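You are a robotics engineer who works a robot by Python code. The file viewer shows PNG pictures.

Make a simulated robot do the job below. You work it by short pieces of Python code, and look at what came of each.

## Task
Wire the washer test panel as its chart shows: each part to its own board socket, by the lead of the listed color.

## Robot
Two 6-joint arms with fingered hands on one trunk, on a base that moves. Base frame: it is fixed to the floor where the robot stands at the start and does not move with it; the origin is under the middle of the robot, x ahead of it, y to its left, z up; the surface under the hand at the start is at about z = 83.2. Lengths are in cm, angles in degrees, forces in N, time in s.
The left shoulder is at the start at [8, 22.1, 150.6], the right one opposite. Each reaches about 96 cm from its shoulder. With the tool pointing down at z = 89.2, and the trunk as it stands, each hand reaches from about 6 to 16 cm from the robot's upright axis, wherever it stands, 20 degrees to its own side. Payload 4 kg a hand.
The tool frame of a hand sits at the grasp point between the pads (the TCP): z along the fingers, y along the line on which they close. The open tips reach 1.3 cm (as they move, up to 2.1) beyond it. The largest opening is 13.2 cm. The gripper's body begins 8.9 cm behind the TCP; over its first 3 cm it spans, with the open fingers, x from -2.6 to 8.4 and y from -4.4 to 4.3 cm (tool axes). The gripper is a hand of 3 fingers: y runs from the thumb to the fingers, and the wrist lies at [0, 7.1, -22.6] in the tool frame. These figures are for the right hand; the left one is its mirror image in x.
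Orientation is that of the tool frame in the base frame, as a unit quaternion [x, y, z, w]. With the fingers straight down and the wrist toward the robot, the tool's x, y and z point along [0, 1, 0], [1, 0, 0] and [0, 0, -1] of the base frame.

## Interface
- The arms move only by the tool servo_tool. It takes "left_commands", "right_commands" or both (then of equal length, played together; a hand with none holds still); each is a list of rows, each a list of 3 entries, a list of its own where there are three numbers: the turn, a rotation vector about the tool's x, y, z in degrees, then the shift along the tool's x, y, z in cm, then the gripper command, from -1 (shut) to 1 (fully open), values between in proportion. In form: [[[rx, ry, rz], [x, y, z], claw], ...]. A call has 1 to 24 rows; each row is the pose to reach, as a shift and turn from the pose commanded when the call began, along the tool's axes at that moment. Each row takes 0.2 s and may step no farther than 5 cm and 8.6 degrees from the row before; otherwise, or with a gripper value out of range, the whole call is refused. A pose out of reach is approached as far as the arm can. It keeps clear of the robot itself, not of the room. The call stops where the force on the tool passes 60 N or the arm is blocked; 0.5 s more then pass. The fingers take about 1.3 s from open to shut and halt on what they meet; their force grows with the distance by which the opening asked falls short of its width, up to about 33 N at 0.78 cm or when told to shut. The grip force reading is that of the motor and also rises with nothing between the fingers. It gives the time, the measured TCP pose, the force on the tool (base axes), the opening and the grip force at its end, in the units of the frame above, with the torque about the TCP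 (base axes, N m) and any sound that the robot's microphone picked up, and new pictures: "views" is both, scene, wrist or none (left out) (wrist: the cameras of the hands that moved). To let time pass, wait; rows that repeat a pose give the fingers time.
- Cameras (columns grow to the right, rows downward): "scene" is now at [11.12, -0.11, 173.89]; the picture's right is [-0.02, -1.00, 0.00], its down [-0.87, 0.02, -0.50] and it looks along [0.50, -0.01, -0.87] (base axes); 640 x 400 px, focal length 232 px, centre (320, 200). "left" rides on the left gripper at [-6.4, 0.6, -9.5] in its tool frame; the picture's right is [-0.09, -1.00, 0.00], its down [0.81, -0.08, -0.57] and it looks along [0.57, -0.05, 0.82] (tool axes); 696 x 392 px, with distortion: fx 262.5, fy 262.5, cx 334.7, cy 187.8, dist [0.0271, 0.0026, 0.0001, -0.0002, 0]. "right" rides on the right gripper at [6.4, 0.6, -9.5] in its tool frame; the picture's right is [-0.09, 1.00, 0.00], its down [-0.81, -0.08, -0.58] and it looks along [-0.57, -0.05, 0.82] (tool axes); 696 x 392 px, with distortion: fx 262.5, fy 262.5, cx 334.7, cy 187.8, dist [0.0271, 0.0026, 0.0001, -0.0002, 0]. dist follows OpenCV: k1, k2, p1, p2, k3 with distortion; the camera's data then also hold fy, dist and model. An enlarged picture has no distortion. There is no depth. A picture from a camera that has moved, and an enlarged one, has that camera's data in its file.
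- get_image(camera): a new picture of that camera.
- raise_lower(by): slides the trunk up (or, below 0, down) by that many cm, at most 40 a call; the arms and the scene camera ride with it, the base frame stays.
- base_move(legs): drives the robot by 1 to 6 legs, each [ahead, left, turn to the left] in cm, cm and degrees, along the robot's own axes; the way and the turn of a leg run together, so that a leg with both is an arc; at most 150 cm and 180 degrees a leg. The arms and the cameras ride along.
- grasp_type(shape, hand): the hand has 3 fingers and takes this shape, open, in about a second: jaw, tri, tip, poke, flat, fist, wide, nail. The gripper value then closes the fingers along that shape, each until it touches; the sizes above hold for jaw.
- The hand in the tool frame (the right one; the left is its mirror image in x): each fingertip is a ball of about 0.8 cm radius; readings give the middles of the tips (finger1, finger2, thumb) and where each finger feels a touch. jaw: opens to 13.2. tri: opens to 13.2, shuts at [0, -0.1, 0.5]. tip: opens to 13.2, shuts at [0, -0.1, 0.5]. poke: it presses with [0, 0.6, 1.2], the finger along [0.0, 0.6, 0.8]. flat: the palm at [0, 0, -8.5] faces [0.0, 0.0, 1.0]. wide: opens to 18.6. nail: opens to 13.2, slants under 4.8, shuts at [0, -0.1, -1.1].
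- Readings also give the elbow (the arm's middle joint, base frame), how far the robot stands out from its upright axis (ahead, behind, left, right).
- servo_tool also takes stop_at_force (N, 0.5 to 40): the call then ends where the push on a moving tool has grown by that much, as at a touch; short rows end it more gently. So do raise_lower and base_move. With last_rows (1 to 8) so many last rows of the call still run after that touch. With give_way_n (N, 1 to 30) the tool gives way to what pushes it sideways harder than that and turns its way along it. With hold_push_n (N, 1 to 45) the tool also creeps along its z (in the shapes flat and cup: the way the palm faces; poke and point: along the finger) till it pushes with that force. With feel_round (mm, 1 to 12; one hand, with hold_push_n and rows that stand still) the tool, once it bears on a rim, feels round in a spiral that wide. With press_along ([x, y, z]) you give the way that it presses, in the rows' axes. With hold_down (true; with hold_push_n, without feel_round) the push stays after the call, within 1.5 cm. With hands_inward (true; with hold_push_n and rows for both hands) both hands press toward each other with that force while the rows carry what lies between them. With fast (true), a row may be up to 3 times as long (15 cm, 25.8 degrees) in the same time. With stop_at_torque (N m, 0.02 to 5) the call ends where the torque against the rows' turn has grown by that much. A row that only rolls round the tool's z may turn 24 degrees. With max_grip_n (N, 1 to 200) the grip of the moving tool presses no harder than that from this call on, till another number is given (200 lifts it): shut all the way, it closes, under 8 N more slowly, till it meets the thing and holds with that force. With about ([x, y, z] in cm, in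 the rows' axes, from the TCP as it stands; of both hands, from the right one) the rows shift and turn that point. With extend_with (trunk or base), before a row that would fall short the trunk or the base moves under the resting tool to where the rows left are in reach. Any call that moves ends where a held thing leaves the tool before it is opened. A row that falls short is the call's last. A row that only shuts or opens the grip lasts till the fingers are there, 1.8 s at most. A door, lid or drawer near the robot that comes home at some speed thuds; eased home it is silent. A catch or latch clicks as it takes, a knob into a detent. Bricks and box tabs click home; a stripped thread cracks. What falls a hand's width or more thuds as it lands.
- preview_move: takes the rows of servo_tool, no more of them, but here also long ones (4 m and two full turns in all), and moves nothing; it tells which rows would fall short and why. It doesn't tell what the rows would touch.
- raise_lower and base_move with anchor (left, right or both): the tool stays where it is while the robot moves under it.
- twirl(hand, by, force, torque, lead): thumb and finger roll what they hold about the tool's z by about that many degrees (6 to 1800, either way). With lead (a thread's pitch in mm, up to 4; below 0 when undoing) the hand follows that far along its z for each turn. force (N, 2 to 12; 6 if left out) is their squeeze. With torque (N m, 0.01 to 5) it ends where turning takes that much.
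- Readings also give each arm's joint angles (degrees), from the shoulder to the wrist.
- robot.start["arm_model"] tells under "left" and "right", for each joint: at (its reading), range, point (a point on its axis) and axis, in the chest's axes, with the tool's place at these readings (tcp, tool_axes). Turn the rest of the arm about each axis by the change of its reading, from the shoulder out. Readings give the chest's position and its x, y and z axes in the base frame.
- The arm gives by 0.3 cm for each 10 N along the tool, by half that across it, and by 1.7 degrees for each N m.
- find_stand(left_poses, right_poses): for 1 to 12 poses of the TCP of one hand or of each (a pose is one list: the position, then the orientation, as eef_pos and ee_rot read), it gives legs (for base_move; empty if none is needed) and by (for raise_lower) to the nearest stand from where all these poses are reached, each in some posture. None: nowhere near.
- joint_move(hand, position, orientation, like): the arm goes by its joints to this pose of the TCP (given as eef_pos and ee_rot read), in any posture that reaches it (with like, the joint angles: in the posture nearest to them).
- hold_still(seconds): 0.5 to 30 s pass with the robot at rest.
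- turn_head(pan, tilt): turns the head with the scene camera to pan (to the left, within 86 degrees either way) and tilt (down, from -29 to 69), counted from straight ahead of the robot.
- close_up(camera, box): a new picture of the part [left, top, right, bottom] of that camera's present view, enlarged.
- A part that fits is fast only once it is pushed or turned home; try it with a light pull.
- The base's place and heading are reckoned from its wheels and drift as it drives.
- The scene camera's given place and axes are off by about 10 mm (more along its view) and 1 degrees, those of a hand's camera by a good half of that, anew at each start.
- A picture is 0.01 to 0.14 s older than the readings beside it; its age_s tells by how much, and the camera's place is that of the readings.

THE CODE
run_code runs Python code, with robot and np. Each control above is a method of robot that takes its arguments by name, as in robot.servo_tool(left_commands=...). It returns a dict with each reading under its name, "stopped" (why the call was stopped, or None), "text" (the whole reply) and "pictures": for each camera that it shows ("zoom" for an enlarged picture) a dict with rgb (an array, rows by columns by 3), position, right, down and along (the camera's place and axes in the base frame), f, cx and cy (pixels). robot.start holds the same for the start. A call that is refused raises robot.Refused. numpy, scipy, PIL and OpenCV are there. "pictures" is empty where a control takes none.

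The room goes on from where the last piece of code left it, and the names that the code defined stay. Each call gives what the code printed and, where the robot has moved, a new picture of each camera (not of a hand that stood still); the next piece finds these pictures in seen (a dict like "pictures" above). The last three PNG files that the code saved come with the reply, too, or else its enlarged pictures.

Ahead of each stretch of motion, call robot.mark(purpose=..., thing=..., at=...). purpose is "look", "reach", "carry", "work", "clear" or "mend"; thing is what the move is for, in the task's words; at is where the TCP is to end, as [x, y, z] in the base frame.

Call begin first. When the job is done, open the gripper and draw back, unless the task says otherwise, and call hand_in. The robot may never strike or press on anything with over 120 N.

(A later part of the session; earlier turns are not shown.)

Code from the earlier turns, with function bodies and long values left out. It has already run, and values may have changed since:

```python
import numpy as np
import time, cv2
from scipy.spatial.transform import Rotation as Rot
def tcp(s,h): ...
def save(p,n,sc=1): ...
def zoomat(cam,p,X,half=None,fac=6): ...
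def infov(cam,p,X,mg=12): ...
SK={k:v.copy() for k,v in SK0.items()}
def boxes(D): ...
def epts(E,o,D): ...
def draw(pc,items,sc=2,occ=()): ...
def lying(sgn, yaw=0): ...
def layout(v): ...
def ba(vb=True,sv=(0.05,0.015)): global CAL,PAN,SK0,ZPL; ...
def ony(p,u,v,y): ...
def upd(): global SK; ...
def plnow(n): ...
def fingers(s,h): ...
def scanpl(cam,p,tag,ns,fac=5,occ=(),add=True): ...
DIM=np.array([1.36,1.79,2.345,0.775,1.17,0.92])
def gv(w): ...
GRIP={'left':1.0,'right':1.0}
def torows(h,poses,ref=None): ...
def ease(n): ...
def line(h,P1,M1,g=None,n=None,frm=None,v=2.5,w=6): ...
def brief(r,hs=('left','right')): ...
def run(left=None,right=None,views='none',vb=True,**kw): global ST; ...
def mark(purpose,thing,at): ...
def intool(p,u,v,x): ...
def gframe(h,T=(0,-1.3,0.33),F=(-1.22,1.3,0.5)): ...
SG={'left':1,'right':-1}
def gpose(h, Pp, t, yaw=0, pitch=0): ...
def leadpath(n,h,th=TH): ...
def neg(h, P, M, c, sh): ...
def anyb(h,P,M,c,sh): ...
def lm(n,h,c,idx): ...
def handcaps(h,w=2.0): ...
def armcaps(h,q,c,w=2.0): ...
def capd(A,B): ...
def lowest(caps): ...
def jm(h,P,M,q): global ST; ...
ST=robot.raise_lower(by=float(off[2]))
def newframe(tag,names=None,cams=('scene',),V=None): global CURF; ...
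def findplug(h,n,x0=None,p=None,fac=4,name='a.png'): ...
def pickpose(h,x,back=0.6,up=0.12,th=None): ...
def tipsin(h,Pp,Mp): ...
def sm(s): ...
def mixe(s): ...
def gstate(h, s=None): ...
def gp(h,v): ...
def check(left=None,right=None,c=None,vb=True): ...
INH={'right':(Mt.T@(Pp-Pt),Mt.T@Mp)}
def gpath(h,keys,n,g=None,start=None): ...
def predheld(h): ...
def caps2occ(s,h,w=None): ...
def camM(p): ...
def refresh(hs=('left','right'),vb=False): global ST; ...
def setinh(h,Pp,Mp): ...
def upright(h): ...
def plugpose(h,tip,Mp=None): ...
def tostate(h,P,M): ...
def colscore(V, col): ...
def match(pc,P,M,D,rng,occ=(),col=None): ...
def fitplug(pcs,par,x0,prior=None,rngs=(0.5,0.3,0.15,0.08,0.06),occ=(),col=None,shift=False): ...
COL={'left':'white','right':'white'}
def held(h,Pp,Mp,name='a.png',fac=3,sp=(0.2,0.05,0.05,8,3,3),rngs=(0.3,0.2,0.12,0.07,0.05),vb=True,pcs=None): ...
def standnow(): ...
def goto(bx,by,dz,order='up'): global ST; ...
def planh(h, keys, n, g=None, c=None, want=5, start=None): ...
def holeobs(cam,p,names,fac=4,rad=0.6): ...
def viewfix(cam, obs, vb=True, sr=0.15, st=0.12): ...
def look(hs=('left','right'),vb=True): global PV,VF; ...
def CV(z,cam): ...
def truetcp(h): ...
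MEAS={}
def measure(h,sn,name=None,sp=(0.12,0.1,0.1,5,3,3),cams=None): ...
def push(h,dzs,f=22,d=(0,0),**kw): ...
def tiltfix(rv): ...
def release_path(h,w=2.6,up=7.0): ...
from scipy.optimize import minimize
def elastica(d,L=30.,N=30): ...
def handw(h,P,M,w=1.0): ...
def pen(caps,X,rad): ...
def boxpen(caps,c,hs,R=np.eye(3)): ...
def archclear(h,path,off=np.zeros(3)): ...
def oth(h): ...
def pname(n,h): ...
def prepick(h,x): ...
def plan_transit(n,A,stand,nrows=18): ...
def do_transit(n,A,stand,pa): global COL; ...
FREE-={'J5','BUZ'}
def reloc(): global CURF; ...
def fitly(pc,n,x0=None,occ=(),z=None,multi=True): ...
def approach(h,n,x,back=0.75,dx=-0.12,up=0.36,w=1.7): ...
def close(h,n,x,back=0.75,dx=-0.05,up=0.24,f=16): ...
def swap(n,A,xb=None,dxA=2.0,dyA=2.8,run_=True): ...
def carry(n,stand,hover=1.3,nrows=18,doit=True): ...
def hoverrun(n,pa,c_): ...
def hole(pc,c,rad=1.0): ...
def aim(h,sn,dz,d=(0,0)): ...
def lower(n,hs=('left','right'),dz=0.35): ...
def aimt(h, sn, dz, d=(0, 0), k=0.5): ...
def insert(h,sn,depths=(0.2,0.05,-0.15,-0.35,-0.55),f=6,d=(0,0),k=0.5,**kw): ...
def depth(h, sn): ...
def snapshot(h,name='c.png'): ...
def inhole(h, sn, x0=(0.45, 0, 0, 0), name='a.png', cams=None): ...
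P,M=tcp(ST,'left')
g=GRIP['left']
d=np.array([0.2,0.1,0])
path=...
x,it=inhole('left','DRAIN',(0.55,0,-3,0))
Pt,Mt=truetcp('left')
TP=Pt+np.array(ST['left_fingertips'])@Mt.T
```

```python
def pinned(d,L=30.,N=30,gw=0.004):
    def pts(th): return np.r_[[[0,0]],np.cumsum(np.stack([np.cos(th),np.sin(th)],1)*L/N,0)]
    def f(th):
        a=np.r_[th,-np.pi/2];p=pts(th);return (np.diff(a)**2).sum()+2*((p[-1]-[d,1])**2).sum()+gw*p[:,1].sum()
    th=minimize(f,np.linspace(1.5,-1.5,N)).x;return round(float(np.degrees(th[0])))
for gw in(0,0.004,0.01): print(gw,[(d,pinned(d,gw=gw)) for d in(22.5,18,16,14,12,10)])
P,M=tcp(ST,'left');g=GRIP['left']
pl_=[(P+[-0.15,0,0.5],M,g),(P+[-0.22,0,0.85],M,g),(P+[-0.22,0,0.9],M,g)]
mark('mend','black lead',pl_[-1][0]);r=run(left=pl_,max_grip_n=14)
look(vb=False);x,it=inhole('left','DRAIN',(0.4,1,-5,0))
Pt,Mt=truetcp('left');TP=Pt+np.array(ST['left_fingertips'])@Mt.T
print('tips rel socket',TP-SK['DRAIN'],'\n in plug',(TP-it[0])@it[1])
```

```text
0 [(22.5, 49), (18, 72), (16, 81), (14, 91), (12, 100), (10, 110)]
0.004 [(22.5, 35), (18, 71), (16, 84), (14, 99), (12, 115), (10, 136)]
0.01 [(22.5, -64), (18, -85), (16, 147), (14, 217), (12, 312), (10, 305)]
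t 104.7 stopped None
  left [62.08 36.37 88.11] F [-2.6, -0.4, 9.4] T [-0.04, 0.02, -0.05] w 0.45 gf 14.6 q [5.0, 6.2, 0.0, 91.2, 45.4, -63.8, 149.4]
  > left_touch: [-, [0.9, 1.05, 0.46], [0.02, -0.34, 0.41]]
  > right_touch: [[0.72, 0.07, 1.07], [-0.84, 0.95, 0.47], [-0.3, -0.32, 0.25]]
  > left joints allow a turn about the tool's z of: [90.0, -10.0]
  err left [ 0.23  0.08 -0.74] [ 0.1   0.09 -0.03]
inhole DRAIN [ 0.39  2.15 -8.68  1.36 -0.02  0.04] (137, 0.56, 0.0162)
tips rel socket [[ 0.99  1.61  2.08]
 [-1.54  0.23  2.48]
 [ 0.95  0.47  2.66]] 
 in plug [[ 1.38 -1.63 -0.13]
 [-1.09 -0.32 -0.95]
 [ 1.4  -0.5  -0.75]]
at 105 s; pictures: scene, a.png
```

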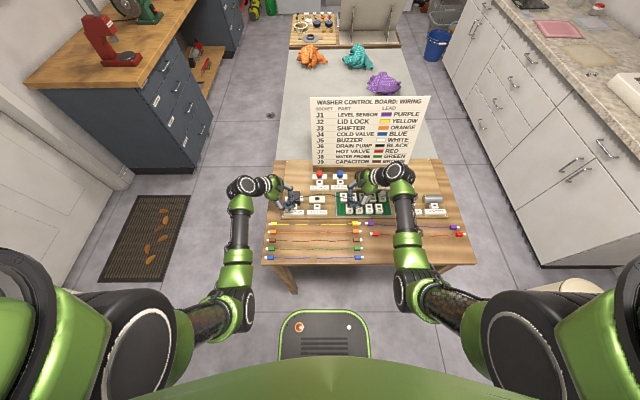

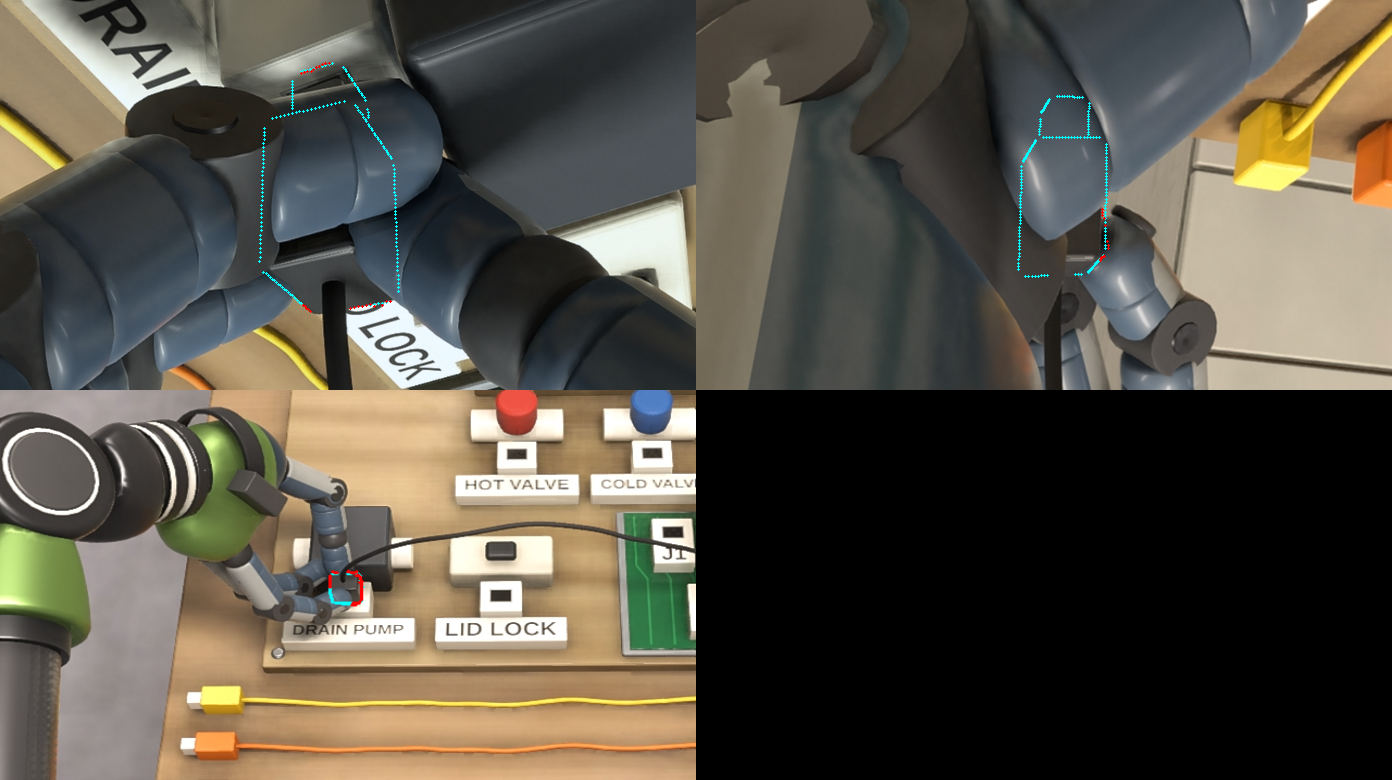

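```python
refresh();g0=gstate('right');SAVE_R=g0.copy()
pr_=planh('right',[(1,g0+[0.8,8.2,1.2,0,0,0])],6);c_=check(None,pr_);print(c_)
if c_[0]>2 and c_[1]>2:
    mark('mend','black lead',pr_[-1][0]);r=run(right=pr_);refresh()
    P,M=tcp(ST,'left');o=gv(1.4)
    pl_=[(P+[-0.1,0,0.3],M,-1),(P+[-0.2,0,0.55],M,o),(P+[-0.2,0,0.9],M,o),(P+[-0.15,-0.05,1.35],M,o),(P+[-0.05,-0.1,1.65],M,o)]
    mark('mend','black lead',pl_[-1][0]);r=run(left=pl_)
    look(vb=False);x,it=inhole('left','DRAIN',(0.4,0,-2,0))
    Pt,Mt=truetcp('left');TP=Pt+np.array(ST['left_fingertips'])@Mt.T
    print('tips rel socket',TP-SK['DRAIN'],'\n in plug',(TP-it[0])@it[1])
```

```text
margins {'left': (22.7, 0, [5.0, 7.0, 0.0, 90.0, 45.0, -64.0, 149.0]), 'right': (13.5, 5, [-8.0, 15.0, 0.0, 83.0, 40.0, -67.0, 158.0])} 
 arms (12.6, 't3', 't3', 5) low {'left': (86.2, 'u1', 0), 'right': (86.9, 'u1', 0)} step [1.6 0. ]
(13.5, 12.6, np.True_)
t 107.0 stopped None
  right [62.76 20.69 89.61] F [-0.5, 0.3, -0.4] T [-0.01, 0.03, 0.0] w 0.8 gf 15.9 q [-7.8, 14.7, 0.0, 83.8, 40.1, -67.1, 158.8]
  > left_touch: [-, [0.88, 1.18, 0.52], [-0.17, -0.31, 0.42]]
  > right_touch: [[0.73, 0.12, 1.14], [-0.87, 0.9, 0.44], [-0.32, -0.4, 0.33]]
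  > right joints allow a turn about the tool's z of: [10.0, -100.0]
  err right [ 0.18  0.23 -0.24] [-0.06  0.03  0.09]
t 108.6 stopped None
  left [61.87 36.22 89.35] F [0.4, -0.3, 0.0] T [0.03, 0.02, 0.01] w 1.43 gf 0.1 q [4.7, 6.0, 0.0, 93.8, 44.3, -65.2, 151.4]
  > right_touch: [[0.74, 0.11, 1.14], [-0.88, 0.89, 0.36], [-0.31, -0.41, 0.29]]
  > left joints allow a turn about the tool's z of: [90.0, -10.0]
  err left [-0.17 -0.1  -0.51] [0.03 0.04 0.11]
inhole DRAIN [ 0.4   0.42 -7.54 -0.72  0.01  0.05] (228, 0.76, 0.0089)
tips rel socket [[-0.45  1.94  2.65]
 [-1.57  0.07  3.64]
 [ 1.61 -0.18  3.81]] 
 in plug [[-0.11 -1.91 -0.97]
 [-1.06 -0.03 -2.11]
 [ 2.12  0.17 -1.87]]
at 109 s; pictures: scene, right, left, a.png
```

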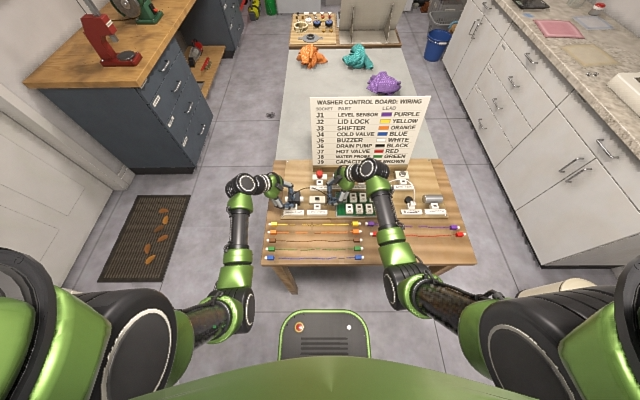

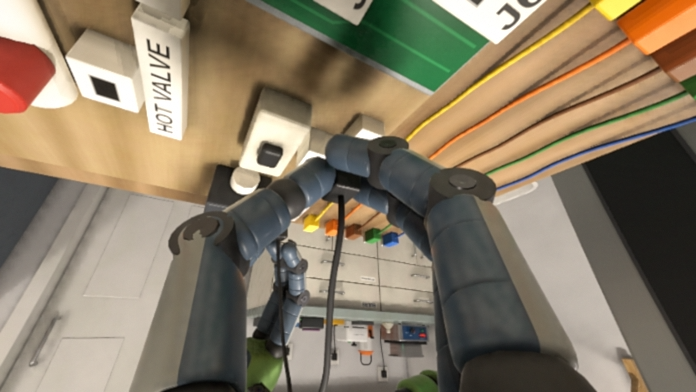

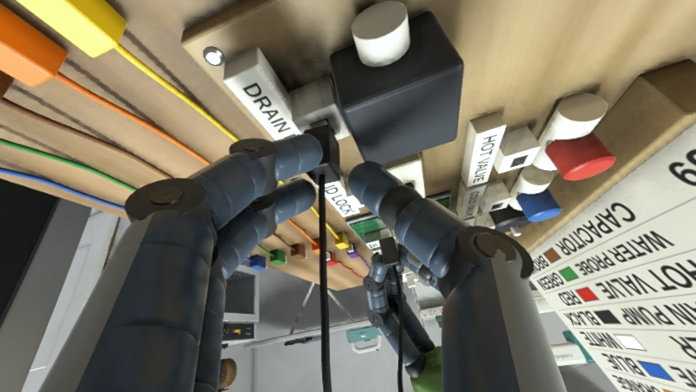

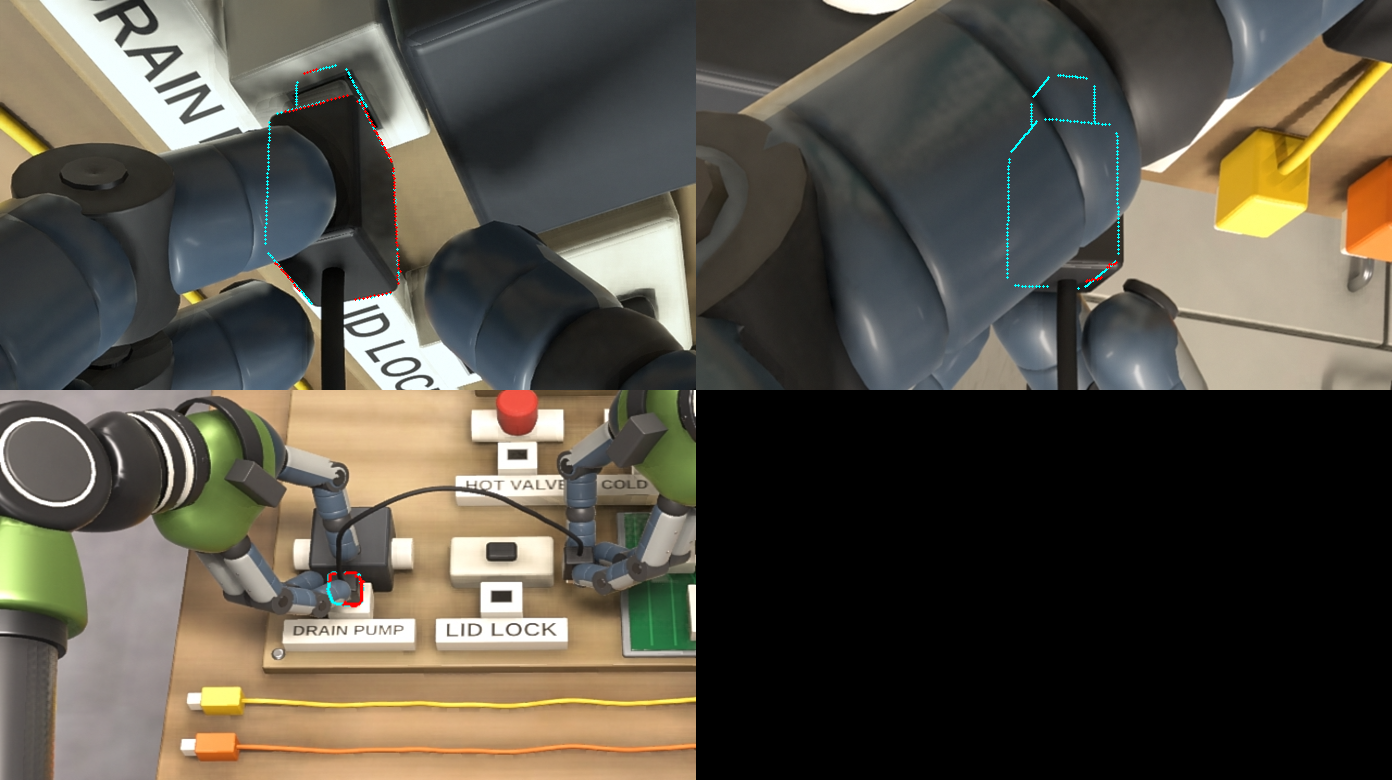

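```python
P,M=tcp(ST,'left');o=gv(1.4)
pl_=[(P+[-0.4,0,-0.2],M,o),(P+[-0.45,0,-0.85],M,o),(P+[-0.2,0,-0.9],M,o),(P+[0.1,0,-0.9],M,o),(P+[0.18,0,-0.9],M,o),(P+[0.0,0,-0.8],M,o),(P+[-0.05,0,-0.2],M,o),(P+[0,0,0.1],M,o),(P+[0,0.02,0.1],M,gv(0.4))]
mark('mend','black lead',pl_[-1][0]);r=run(left=pl_)
look(vb=False);x,it=inhole('left','DRAIN',(0.4,0,-2,0))
Pt,Mt=truetcp('left');TP=Pt+np.array(ST['left_fingertips'])@Mt.T
print('tips rel socket',TP-SK['DRAIN'],'\n in plug',(TP-it[0])@it[1])
```

```text
t 111.6 stopped None
  left [61.97 36.39 89.58] F [-0.4, 0.5, 0.9] T [0.0, 0.0, 0.01] w 0.29 gf 0.1 q [4.8, 6.0, 0.0, 93.9, 44.3, -65.4, 151.4]
  > right_touch: [[0.77, 0.11, 1.15], [-0.93, 0.96, 0.41], [-0.28, -0.37, 0.32]]
  > left joints allow a turn about the tool's z of: [90.0, -10.0]
  err left [-0.09  0.1   0.12] [-0.08 -0.02  0.1 ]
inhole DRAIN [ 0.41 -0.07 -3.49 -0.08 -0.07  0.05] (221, 0.56, 0.0161)
tips rel socket [[-0.25  1.99  2.87]
 [-1.19  0.13  3.96]
 [ 1.17  0.23  3.83]] 
 in plug [[-0.   -1.93 -1.19]
 [-0.86 -0.07 -2.33]
 [ 1.48 -0.18 -2.06]]
at 112 s; pictures: scene, left, a.png
```

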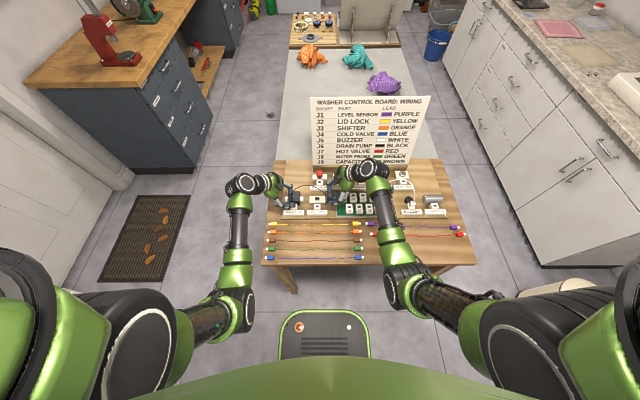

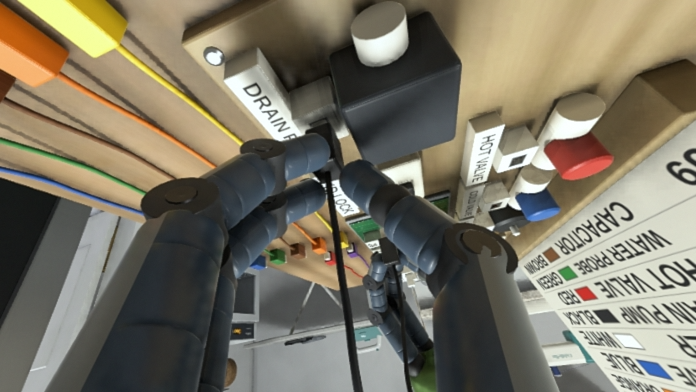

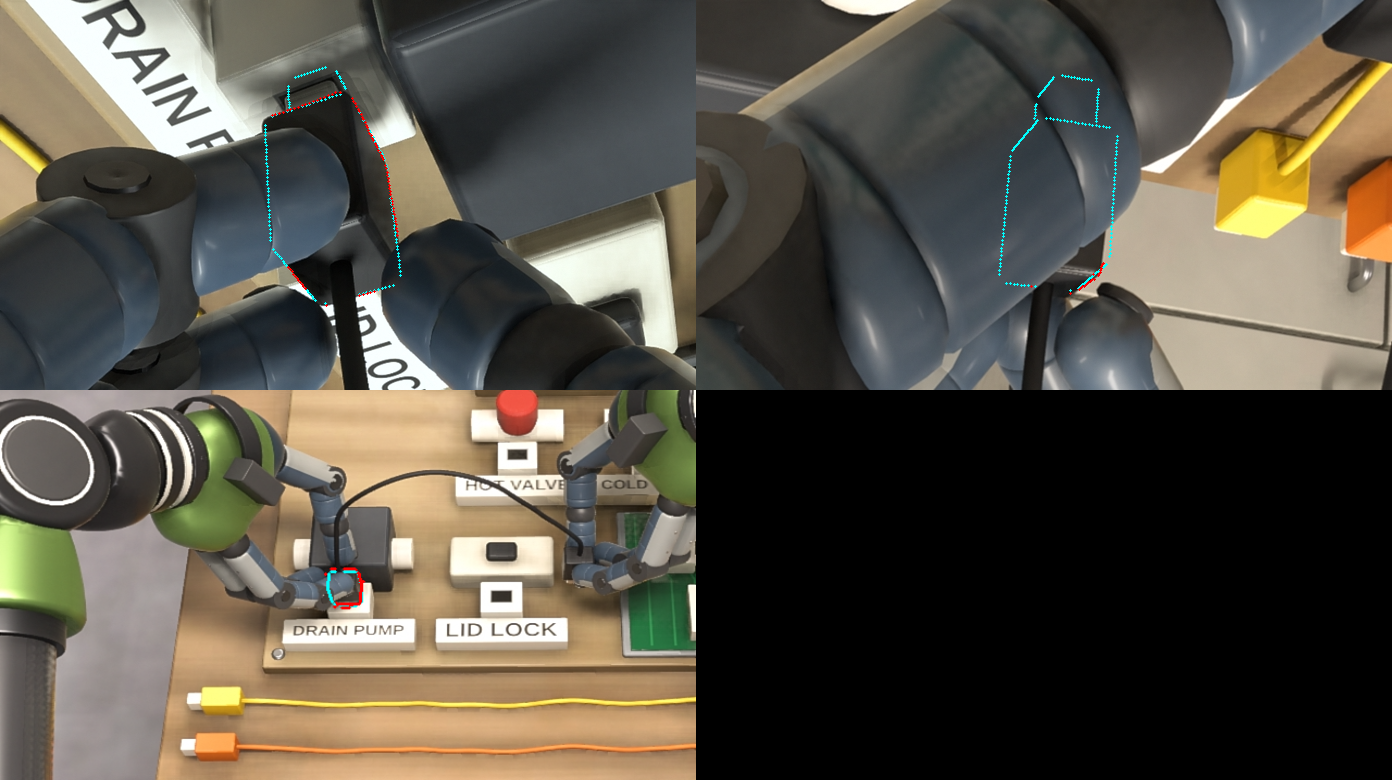

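```python
P,M=tcp(ST,'left');g=GRIP['left']
pl_=[(P+np.array(d),M,g) for d in([-0.18,-0.12,-0.2],[-0.18,-0.12,-0.45],[-0.1,-0.14,-0.7],[0,-0.16,-0.95],[0.04,-0.18,-1.2],[0.04,-0.2,-1.4],[0.04,-0.2,-1.55],[0.04,-0.2,-1.7])]
mark('work','black lead',pl_[-1][0]);r=run(left=pl_,stop_at_force=22)
look(vb=False);x,it=inhole('left','DRAIN',(0.9 if 'snap' in r['text'] else 0.5,0,0,0))
Pt,Mt=truetcp('left');TP=Pt+np.array(ST['left_fingertips'])@Mt.T
print('tips rel socket',TP-SK['DRAIN'])
```

```text
t 113.9 stopped None
  left [62.23 36.09 88.5 ] F [0.2, -0.6, 14.3] T [-0.07, -0.15, -0.04] w 0.47 gf 0.0 q [4.7, 6.1, 0.0, 91.7, 45.4, -63.4, 149.6]
  > left_touch: [[-0.75, 0.92, 1.44], [0.89, 0.68, 0.64], [-0.23, -1.08, 1.26]]
  > right_touch: [[0.72, 0.13, 1.05], [-0.85, 0.95, 0.41], [-0.3, -0.38, 0.34]]
  > left joints allow a turn about the tool's z of: [90.0, -10.0]
  err left [ 0.27 -0.18  0.65] [-0.45 -0.64 -0.12]
inhole DRAIN [ 0.51  2.93  2.26  0.08 -0.01  0.02] (168, 0.7, 0.009)
tips rel socket [[ 0.15  1.76  1.88]
 [-1.14 -0.18  2.66]
 [ 1.57 -0.1   2.95]]
at 114 s; pictures: scene, left, a.png
```

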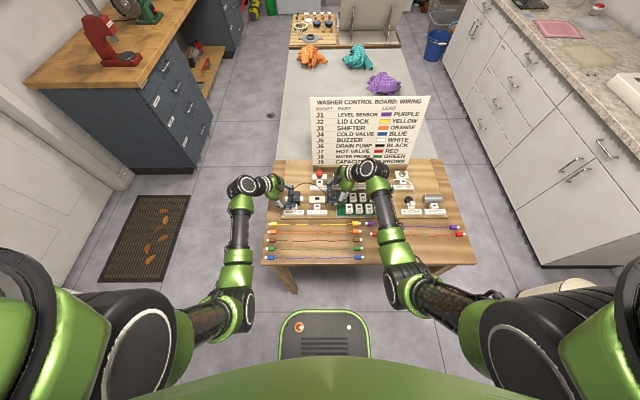

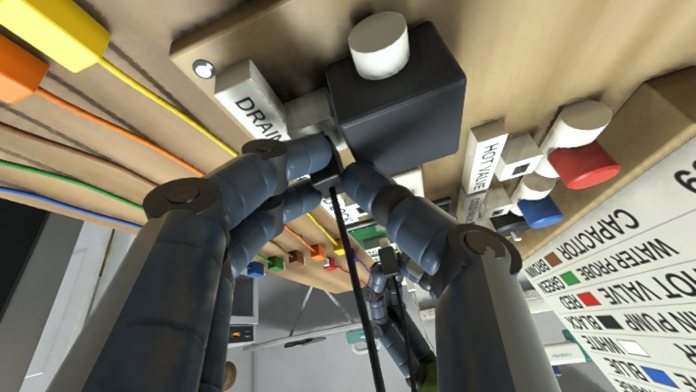

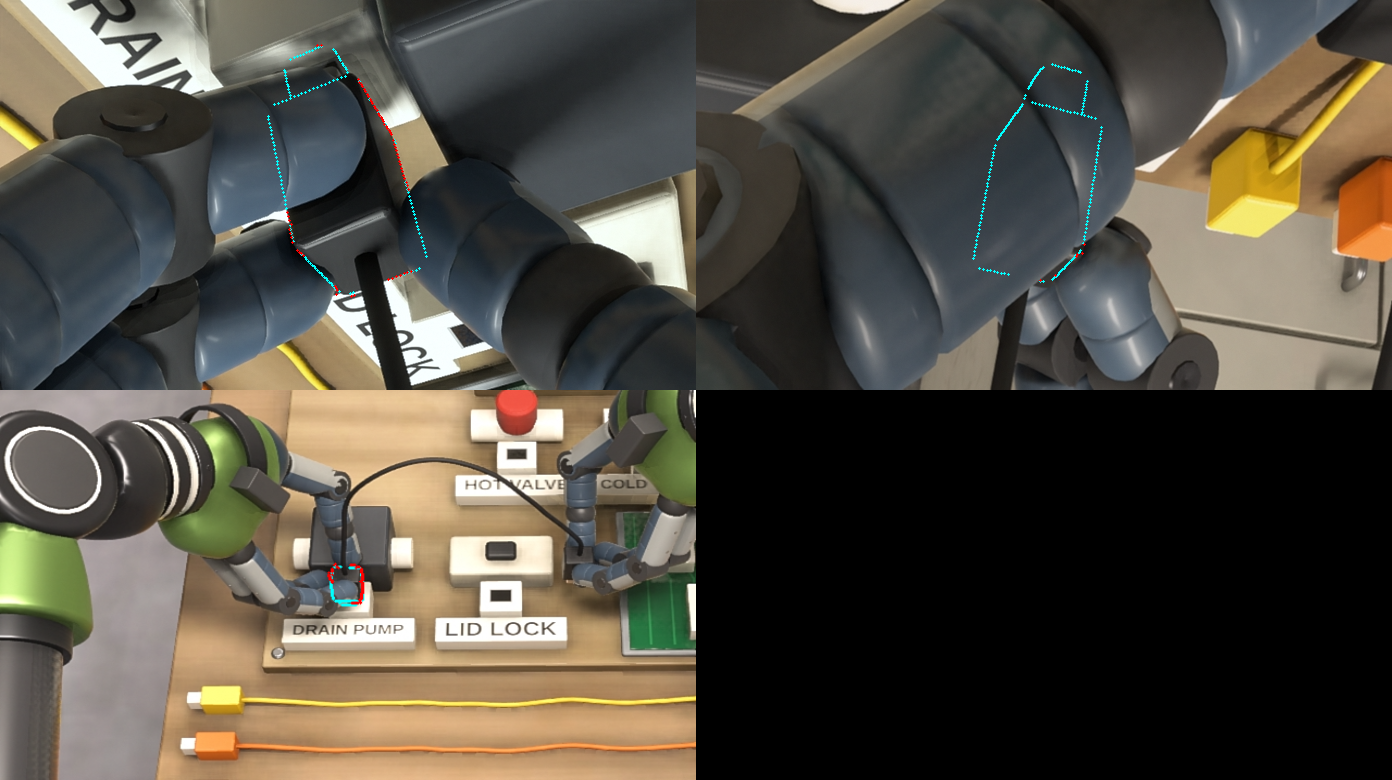

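```python
P,M=tcp(ST,'left');Pt,Mt=truetcp('left');o=gv(1.7)
NAIL=np.array([-0.62,-1.75,1.30])  # low corner of the left thumb's nail at opening 1.7
top=it[0]-it[1][:,2]*1.2-SK['DRAIN'];now=Pt+Mt@NAIL-SK['DRAIN'];print('top',top,'nail now',now,'ball-nail',Mt@(np.array([0,-1.66,0.39])-NAIL))
goal=np.array([0.05,-0.45,top[2]+0.45]);d=goal-now;print(d)
F=np.array([0.2,-0.15,0.6]) # present deflection from the commanded pose
pl_=[(P+[0,0,0.7],M,gv(0.6)),(P+F+[-0.1,0,0.6],M,o),(P+F+[-0.1,d[1]*0.5,d[2]+0.1],M,o),(P+F+[d[0]*0.3,d[1]-0.2,d[2]+0.1],M,o),(P+F+[d[0]*0.8,d[1]-0.1,d[2]+0.05],M,o),(P+F+d,M,o)]
mark('mend','black lead',P+d);r=run(left=pl_)
look(vb=False);x,it=inhole('left','DRAIN',(0.5,2,2,0))
Pt,Mt=truetcp('left');TP=Pt+np.array(ST['left_fingertips'])@Mt.T
print('tips rel socket',TP-SK['DRAIN'],'nail',Pt+Mt@NAIL-SK['DRAIN'],'top',it[0]-it[1][:,2]*1.2-SK['DRAIN'])
```

```text
top [ 0.11 -0.13  2.78] nail now [ 2.32 -0.19  1.94] ball-nail [-0.36 -0.06  1.04]
[-2.27 -0.26  1.29]
t 115.6 stopped None
  left [59.95 35.87 89.85] F [0.1, 0.4, -0.8] T [-0.02, -0.01, 0.05] w 1.7 gf 0.1 q [4.3, 2.9, 0.0, 98.0, 43.7, -65.7, 152.6]
  > right_touch: [[0.73, 0.08, 1.07], [-0.87, 0.94, 0.45], [-0.34, -0.38, 0.24]]
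  > left joints allow a turn about the tool's z of: [90.0, -10.0]
  err left [-0.13  0.05 -0.38] [ 0.16  0.54 -0.13]
inhole DRAIN [ 0.54 -0.68 -0.81  1.26 -0.03  0.  ] (299, 0.62, 0.0117)
tips rel socket [[-2.76  1.72  3.01]
 [-3.73 -0.26  4.02]
 [-0.07 -0.67  4.24]] nail [ 0.09 -0.52  3.23] top [-0.08  0.04  2.76]
at 116 s; pictures: scene, left, a.png
```

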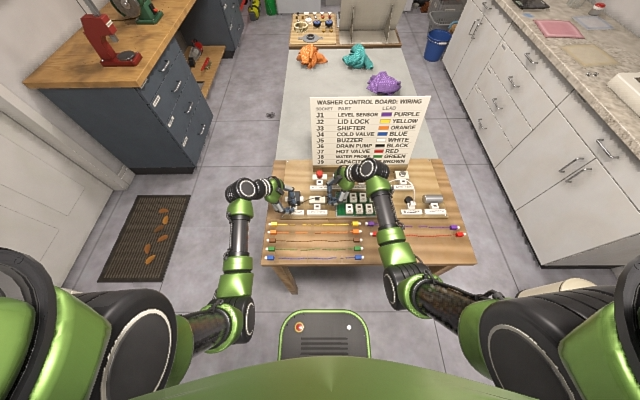

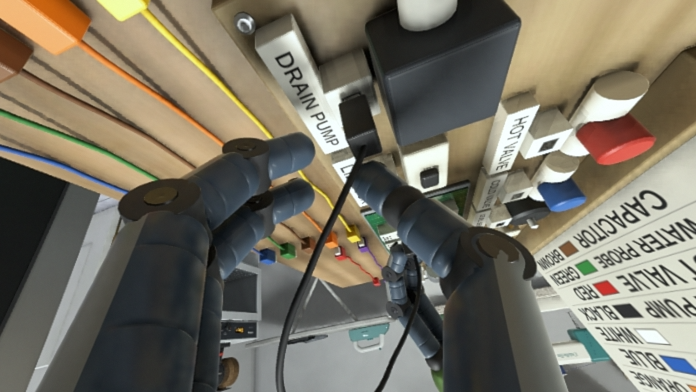

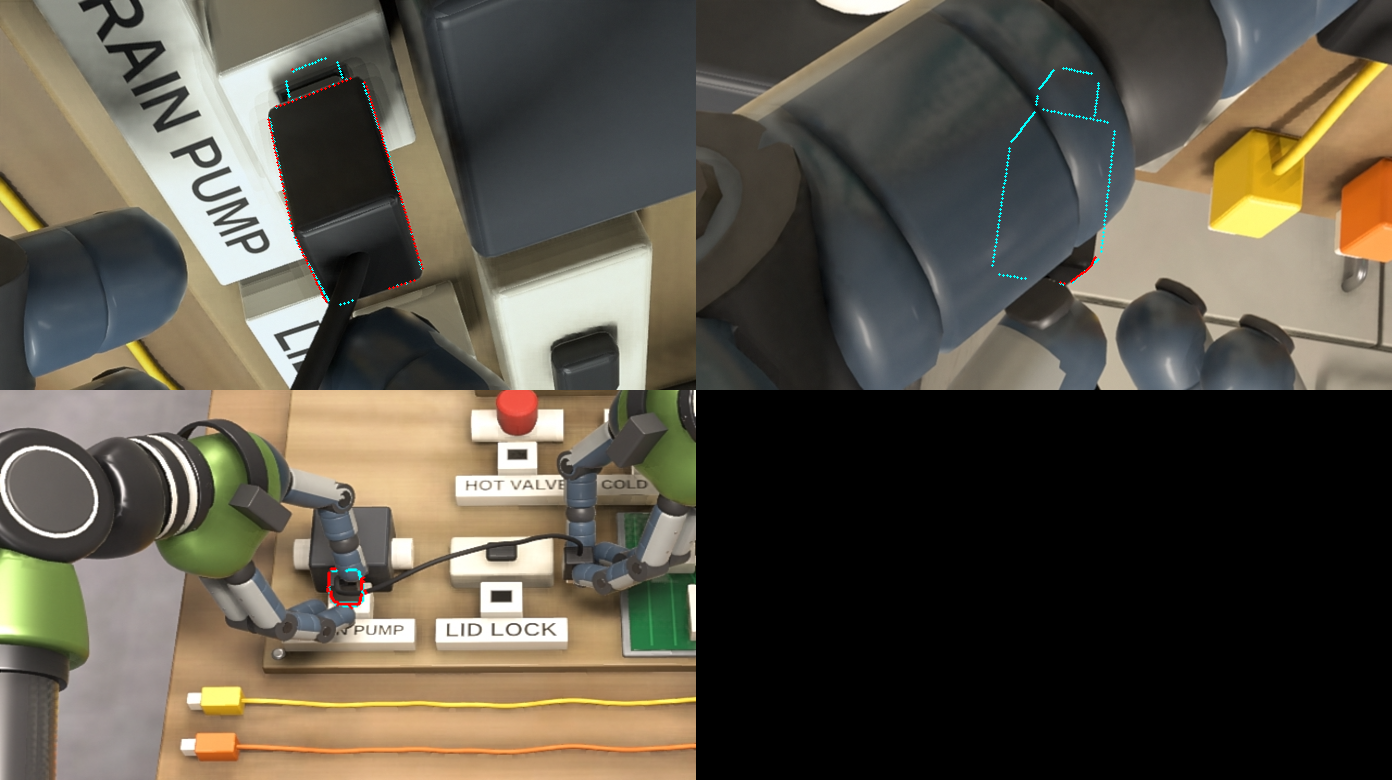

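```python
P,M=tcp(ST,'left');g=GRIP['left']
pl_=[(P+np.array(d),M,g) for d in([-0.05,0.12,-0.25],[-0.05,0.12,-0.5],[-0.08,0.13,-0.75],[-0.12,0.15,-1.0],[-0.16,0.17,-1.25],[-0.2,0.2,-1.45],[-0.22,0.2,-1.62],[-0.24,0.2,-1.78])]
mark('work','black lead',pl_[-1][0]);r=run(left=pl_,stop_at_force=24)
look(vb=False);x,it=inhole('left','DRAIN',(0.9 if 'snap' in r['text'] else 0.5,0,0,0))
Pt,Mt=truetcp('left');print('nail',Pt+Mt@NAIL-SK['DRAIN'])
```

```text
t 118.6 stopped None
  left [59.93 35.79 88.9 ] F [-0.3, -3.2, 21.5] T [-0.26, -0.43, -0.06] w 1.7 gf 0.1 q [4.8, 2.7, 0.0, 96.2, 45.7, -64.0, 150.0]
  > left_touch: [-, -, [-0.55, -1.9, 1.41]]
  > right_touch: [[0.69, 0.12, 1.06], [-0.85, 0.97, 0.42], [-0.3, -0.41, 0.36]]
  > left joints allow a turn about the tool's z of: [90.0, -10.0]
  > heard: snap
  err left [ 0.19 -0.27  0.89] [-0.6  -0.87 -0.19]
inhole DRAIN [ 0.92 -2.27 -0.06  1.74 -0.02  0.  ] (284, 0.7, 0.0069)
nail [ 0.1  -0.59  2.4 ]
at 119 s; pictures: scene, left, a.png
```

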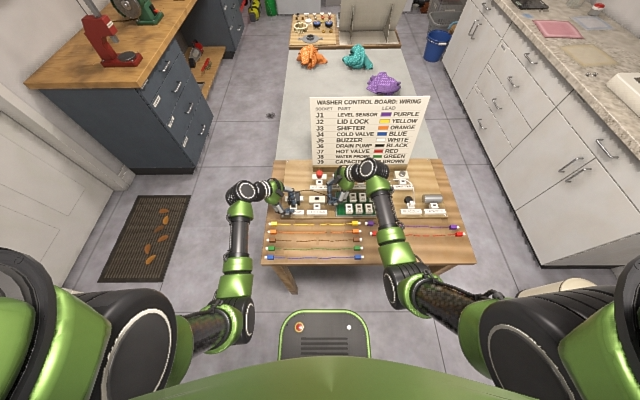

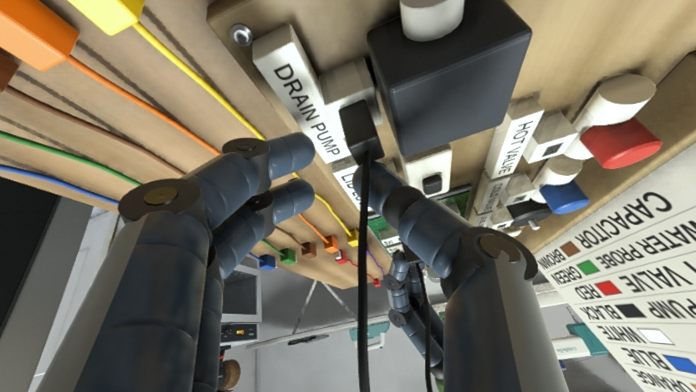

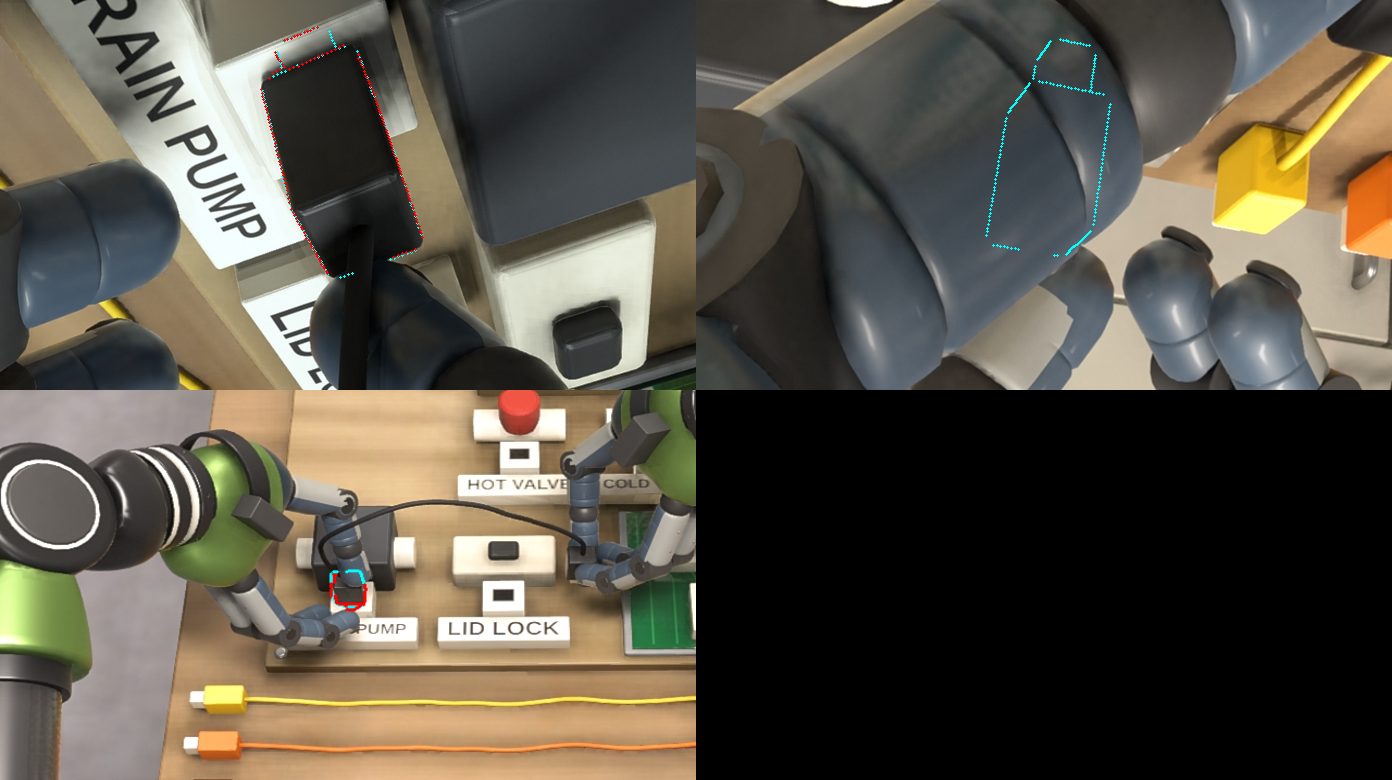

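```python
LEAN={'left':0,'right':0}
P,M=tcp(ST,'left');F=np.array([0.19,-0.27,0.89]);o=gv(2.6)
pl_=[(P+F*0.7,M,gv(1.7))]+[(P+F+np.array(d),M,g) for d,g in(([0.2,0,0.6],gv(1.7)),([1.2,0,1.0],o),([2.0,0.3,1.3],o),([2.1,1.3,2.4],o),([2.1,2.6,3.8],o),([2.0,3.8,5.2],o),([1.8,4.6,6.0],o))]
Pt,Mt=truetcp('right');MEAS['right']=(Pt+Mt@INH['right'][0],Mt@INH['right'][1])
tg_=tostate('right',*aimt('right','J6',0.45,k=0.6));g0=gstate('right');mid=(g0+tg_)/2;mid[2]=g0[2]+0.1
pr_=gpath('right',[(0.25,g0),(0.65,mid),(1,tg_)],9)
print(check(pl_,pr_))
mark('carry','black lead',pr_[-1][0]);r=run(pl_,pr_)
look();e,rv,q=measure('right','J6',sp=(0.1,0.1,0.1,3,1.5,1.5))
```

```text
margins {'left': (18.4, 7, [10.0, 9.0, 0.0, 100.0, 46.0, -75.0, 154.0]), 'right': (13.6, 0, [-8.0, 16.0, 0.0, 82.0, 40.0, -67.0, 158.0])} 
 arms (12.0, 't1', 't2', 2) low {'left': (87.4, 'u1', 0), 'right': (86.7, 'u1', 8)} step [1.9 0.3]
(13.6, 12.0, np.True_)
t 121.0 stopped None
  left [61.81 40.19 94.86] F [-0.4, -0.4, -1.2] T [0.02, -0.02, 0.03] w 2.64 gf 0.1 q [10.0, 7.7, 0.0, 100.9, 44.6, -75.3, 154.1]
  right [61.93 12.37 88.8 ] F [0.3, 0.4, -0.6] T [-0.02, 0.03, -0.01] w 0.87 gf 16.2 q [2.1, 12.4, 0.0, 85.7, 43.3, -72.5, 152.1]
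  > right_touch: [[0.7, 0.1, 0.98], [-0.89, 0.85, 0.43], [-0.32, -0.27, 0.41]]
  > left joints allow a turn about the tool's z of: [70.0, -10.0]
  > right joints allow a turn about the tool's z of: [10.0, -80.0]
  err left [-0.19  0.02 -0.91] [ 0.66  1.06 -0.04]
  err right [-0.04  0.06  0.17] [-0.17  0.13 -0.06]
left fix [-0.04  0.08  0.01  0.1   0.05 -0.01] [('LID', [-0.1, 0.21])] n 1 res 0.1
right fix [ 0.03 -0.03  0.05 -0.03  0.03  0.12] [('J1', [0.02, -0.06]), ('J2', [0.02, -0.08]), ('J7', [-0.0, -0.1]), ('HOT', [0.04, 0.01]), ('COLD', [0.04, -0.06])] n 5 res 0.2
scene fix [ 0.   -0.01 -0.    0.01  0.01 -0.01] [('J8', [-0.0, 0.01]), ('J9', [0.0, 0.01]), ('HOT', [-0.02, -0.01]), ('LID', [0.01, 0.01]), ('CAP', [0.0, -0.0])] n 5 res 0.3
held right [ 0.02 -0.01 -0.06 -0.6   0.83  0.84] (246, 0.6, 0.0151) sd [0.01 0.01 0.01 0.49 0.36 0.62]
   right J6 tip err [ 0.06 -0.01  0.56] rot [-0.75 -0.73  0.23] pts [40, 97, 109]
at 121 s; pictures: scene, right, left, b.png
```

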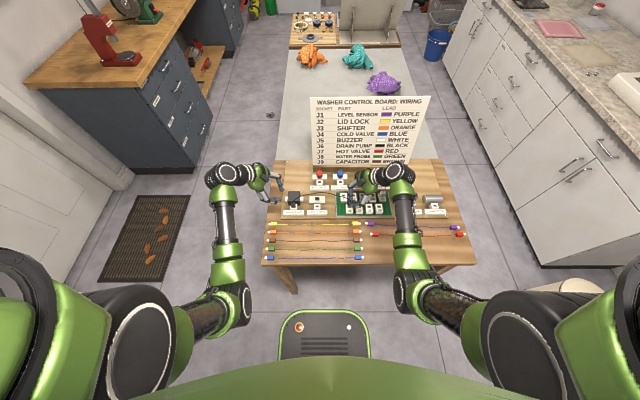

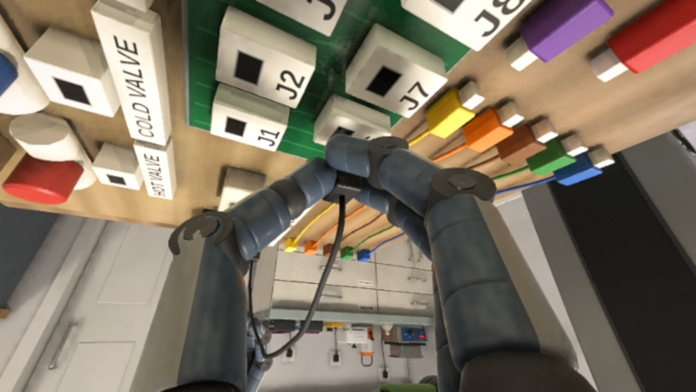

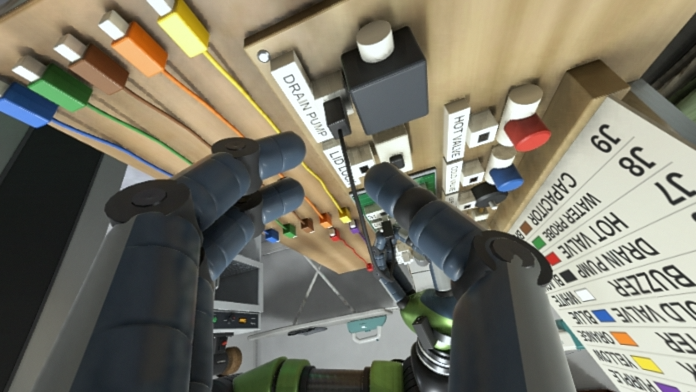

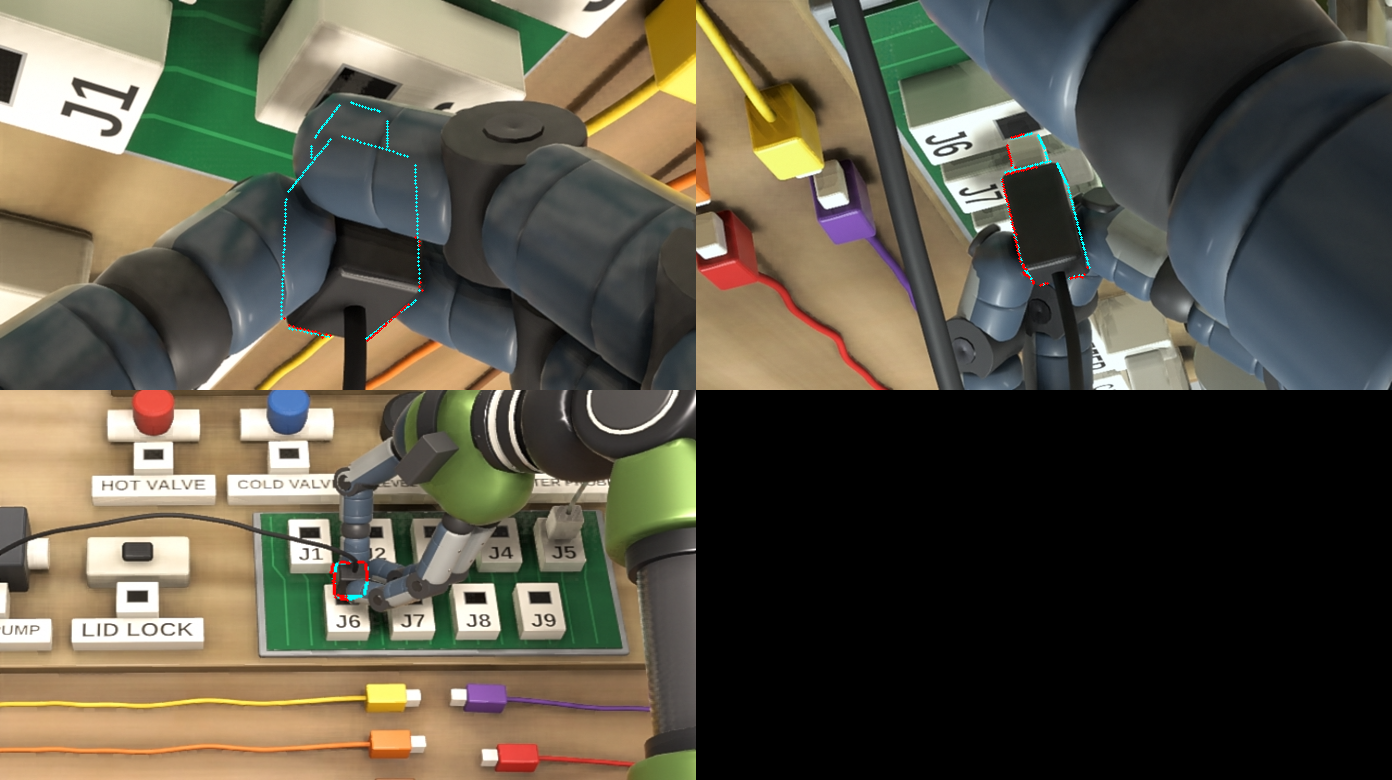

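```python
def plugin(h,sn,k=0.5,grip=26,dpush=(0.1,0.12)):
    r=insert(h,sn,depths=(0.22,0.05,-0.15,-0.35,-0.55),k=k)
    FREE.discard(sn);look(vb=False);e=depth(h,sn)
    if e[2]>-0.2 or ST[h+'_contact_force'][2]>9:
        snapshot(h);print('NOT IN');return False
    d=np.array([dpush[0],-SG[h]*dpush[1]])-0.7*e[:2];todo=0.9+e[2]+0.72-0.04*max(0,ST[h+'_contact_force'][2])
    print('  push d',d,round(todo,2))
    r=push(h,np.array([0.12,0.3,0.48,0.64,0.78,0.9,1.0])*todo,f=24,d=d,max_grip_n=grip)
    look(vb=False);depth(h,sn);ok='snap' in r['text']
    inhole(h,sn,(0.9 if ok else 0.5,0,0,0),name='a.png' if h=='left' else 'b.png');return ok
ok=plugin('right','J6')
```

```text
t 122.8 stopped stopped in row 5 (right hand): the force on the tool changed by as much as was asked; the commanded pose now lies on the row's line, as far along as the tool got
  right [61.92 12.26 87.8 ] F [-1.1, -1.9, 0.2] T [-0.04, 0.01, -0.02] w 0.87 gf 16.4 q [2.3, 12.5, 0.0, 84.1, 44.1, -71.6, 151.2]
  > right_touch: [[0.76, 0.13, 1.07], [-0.88, 1.03, 0.37], [-0.33, -0.33, 0.19]]
  > right joints allow a turn about the tool's z of: [10.0, -80.0]
  > stopped in row 5 (right hand): the force on the tool changed by as much as was asked; the commanded pose now lies on the row's line, as far along as the tool got
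  err right [-0.01 -0.04  0.08] [-0.01 -0.1   0.1 ]
  by hand: tip [ 0.06  0.02 -0.23] rot [-0.24 -0.5   0.17]
  push d [0.05 0.11] 1.38
t 124.4 stopped None
  right [62.01 12.38 87.24] F [0.4, -0.8, 10.2] T [0.07, 0.08, 0.02] w 0.85 gf 25.9 q [2.3, 12.6, 0.0, 82.4, 44.6, -70.5, 150.1]
  > right_touch: [-, [-0.89, 1.01, 0.37], [-0.18, -0.18, 0.25]]
  > right joints allow a turn about the tool's z of: [10.0, -90.0]
  > heard: snap
  err right [-0.15  0.03  0.75] [ 0.09 -0.05  0.13]
  by hand: tip [ 0.08  0.14 -0.98] rot [-0.09 -0.53  0.22]
inhole J6 [ 0.89  0.68 -0.44  0.09 -0.01 -0.01] (214, 0.55, 0.0154)
at 124 s; pictures: scene, right, b.png
```

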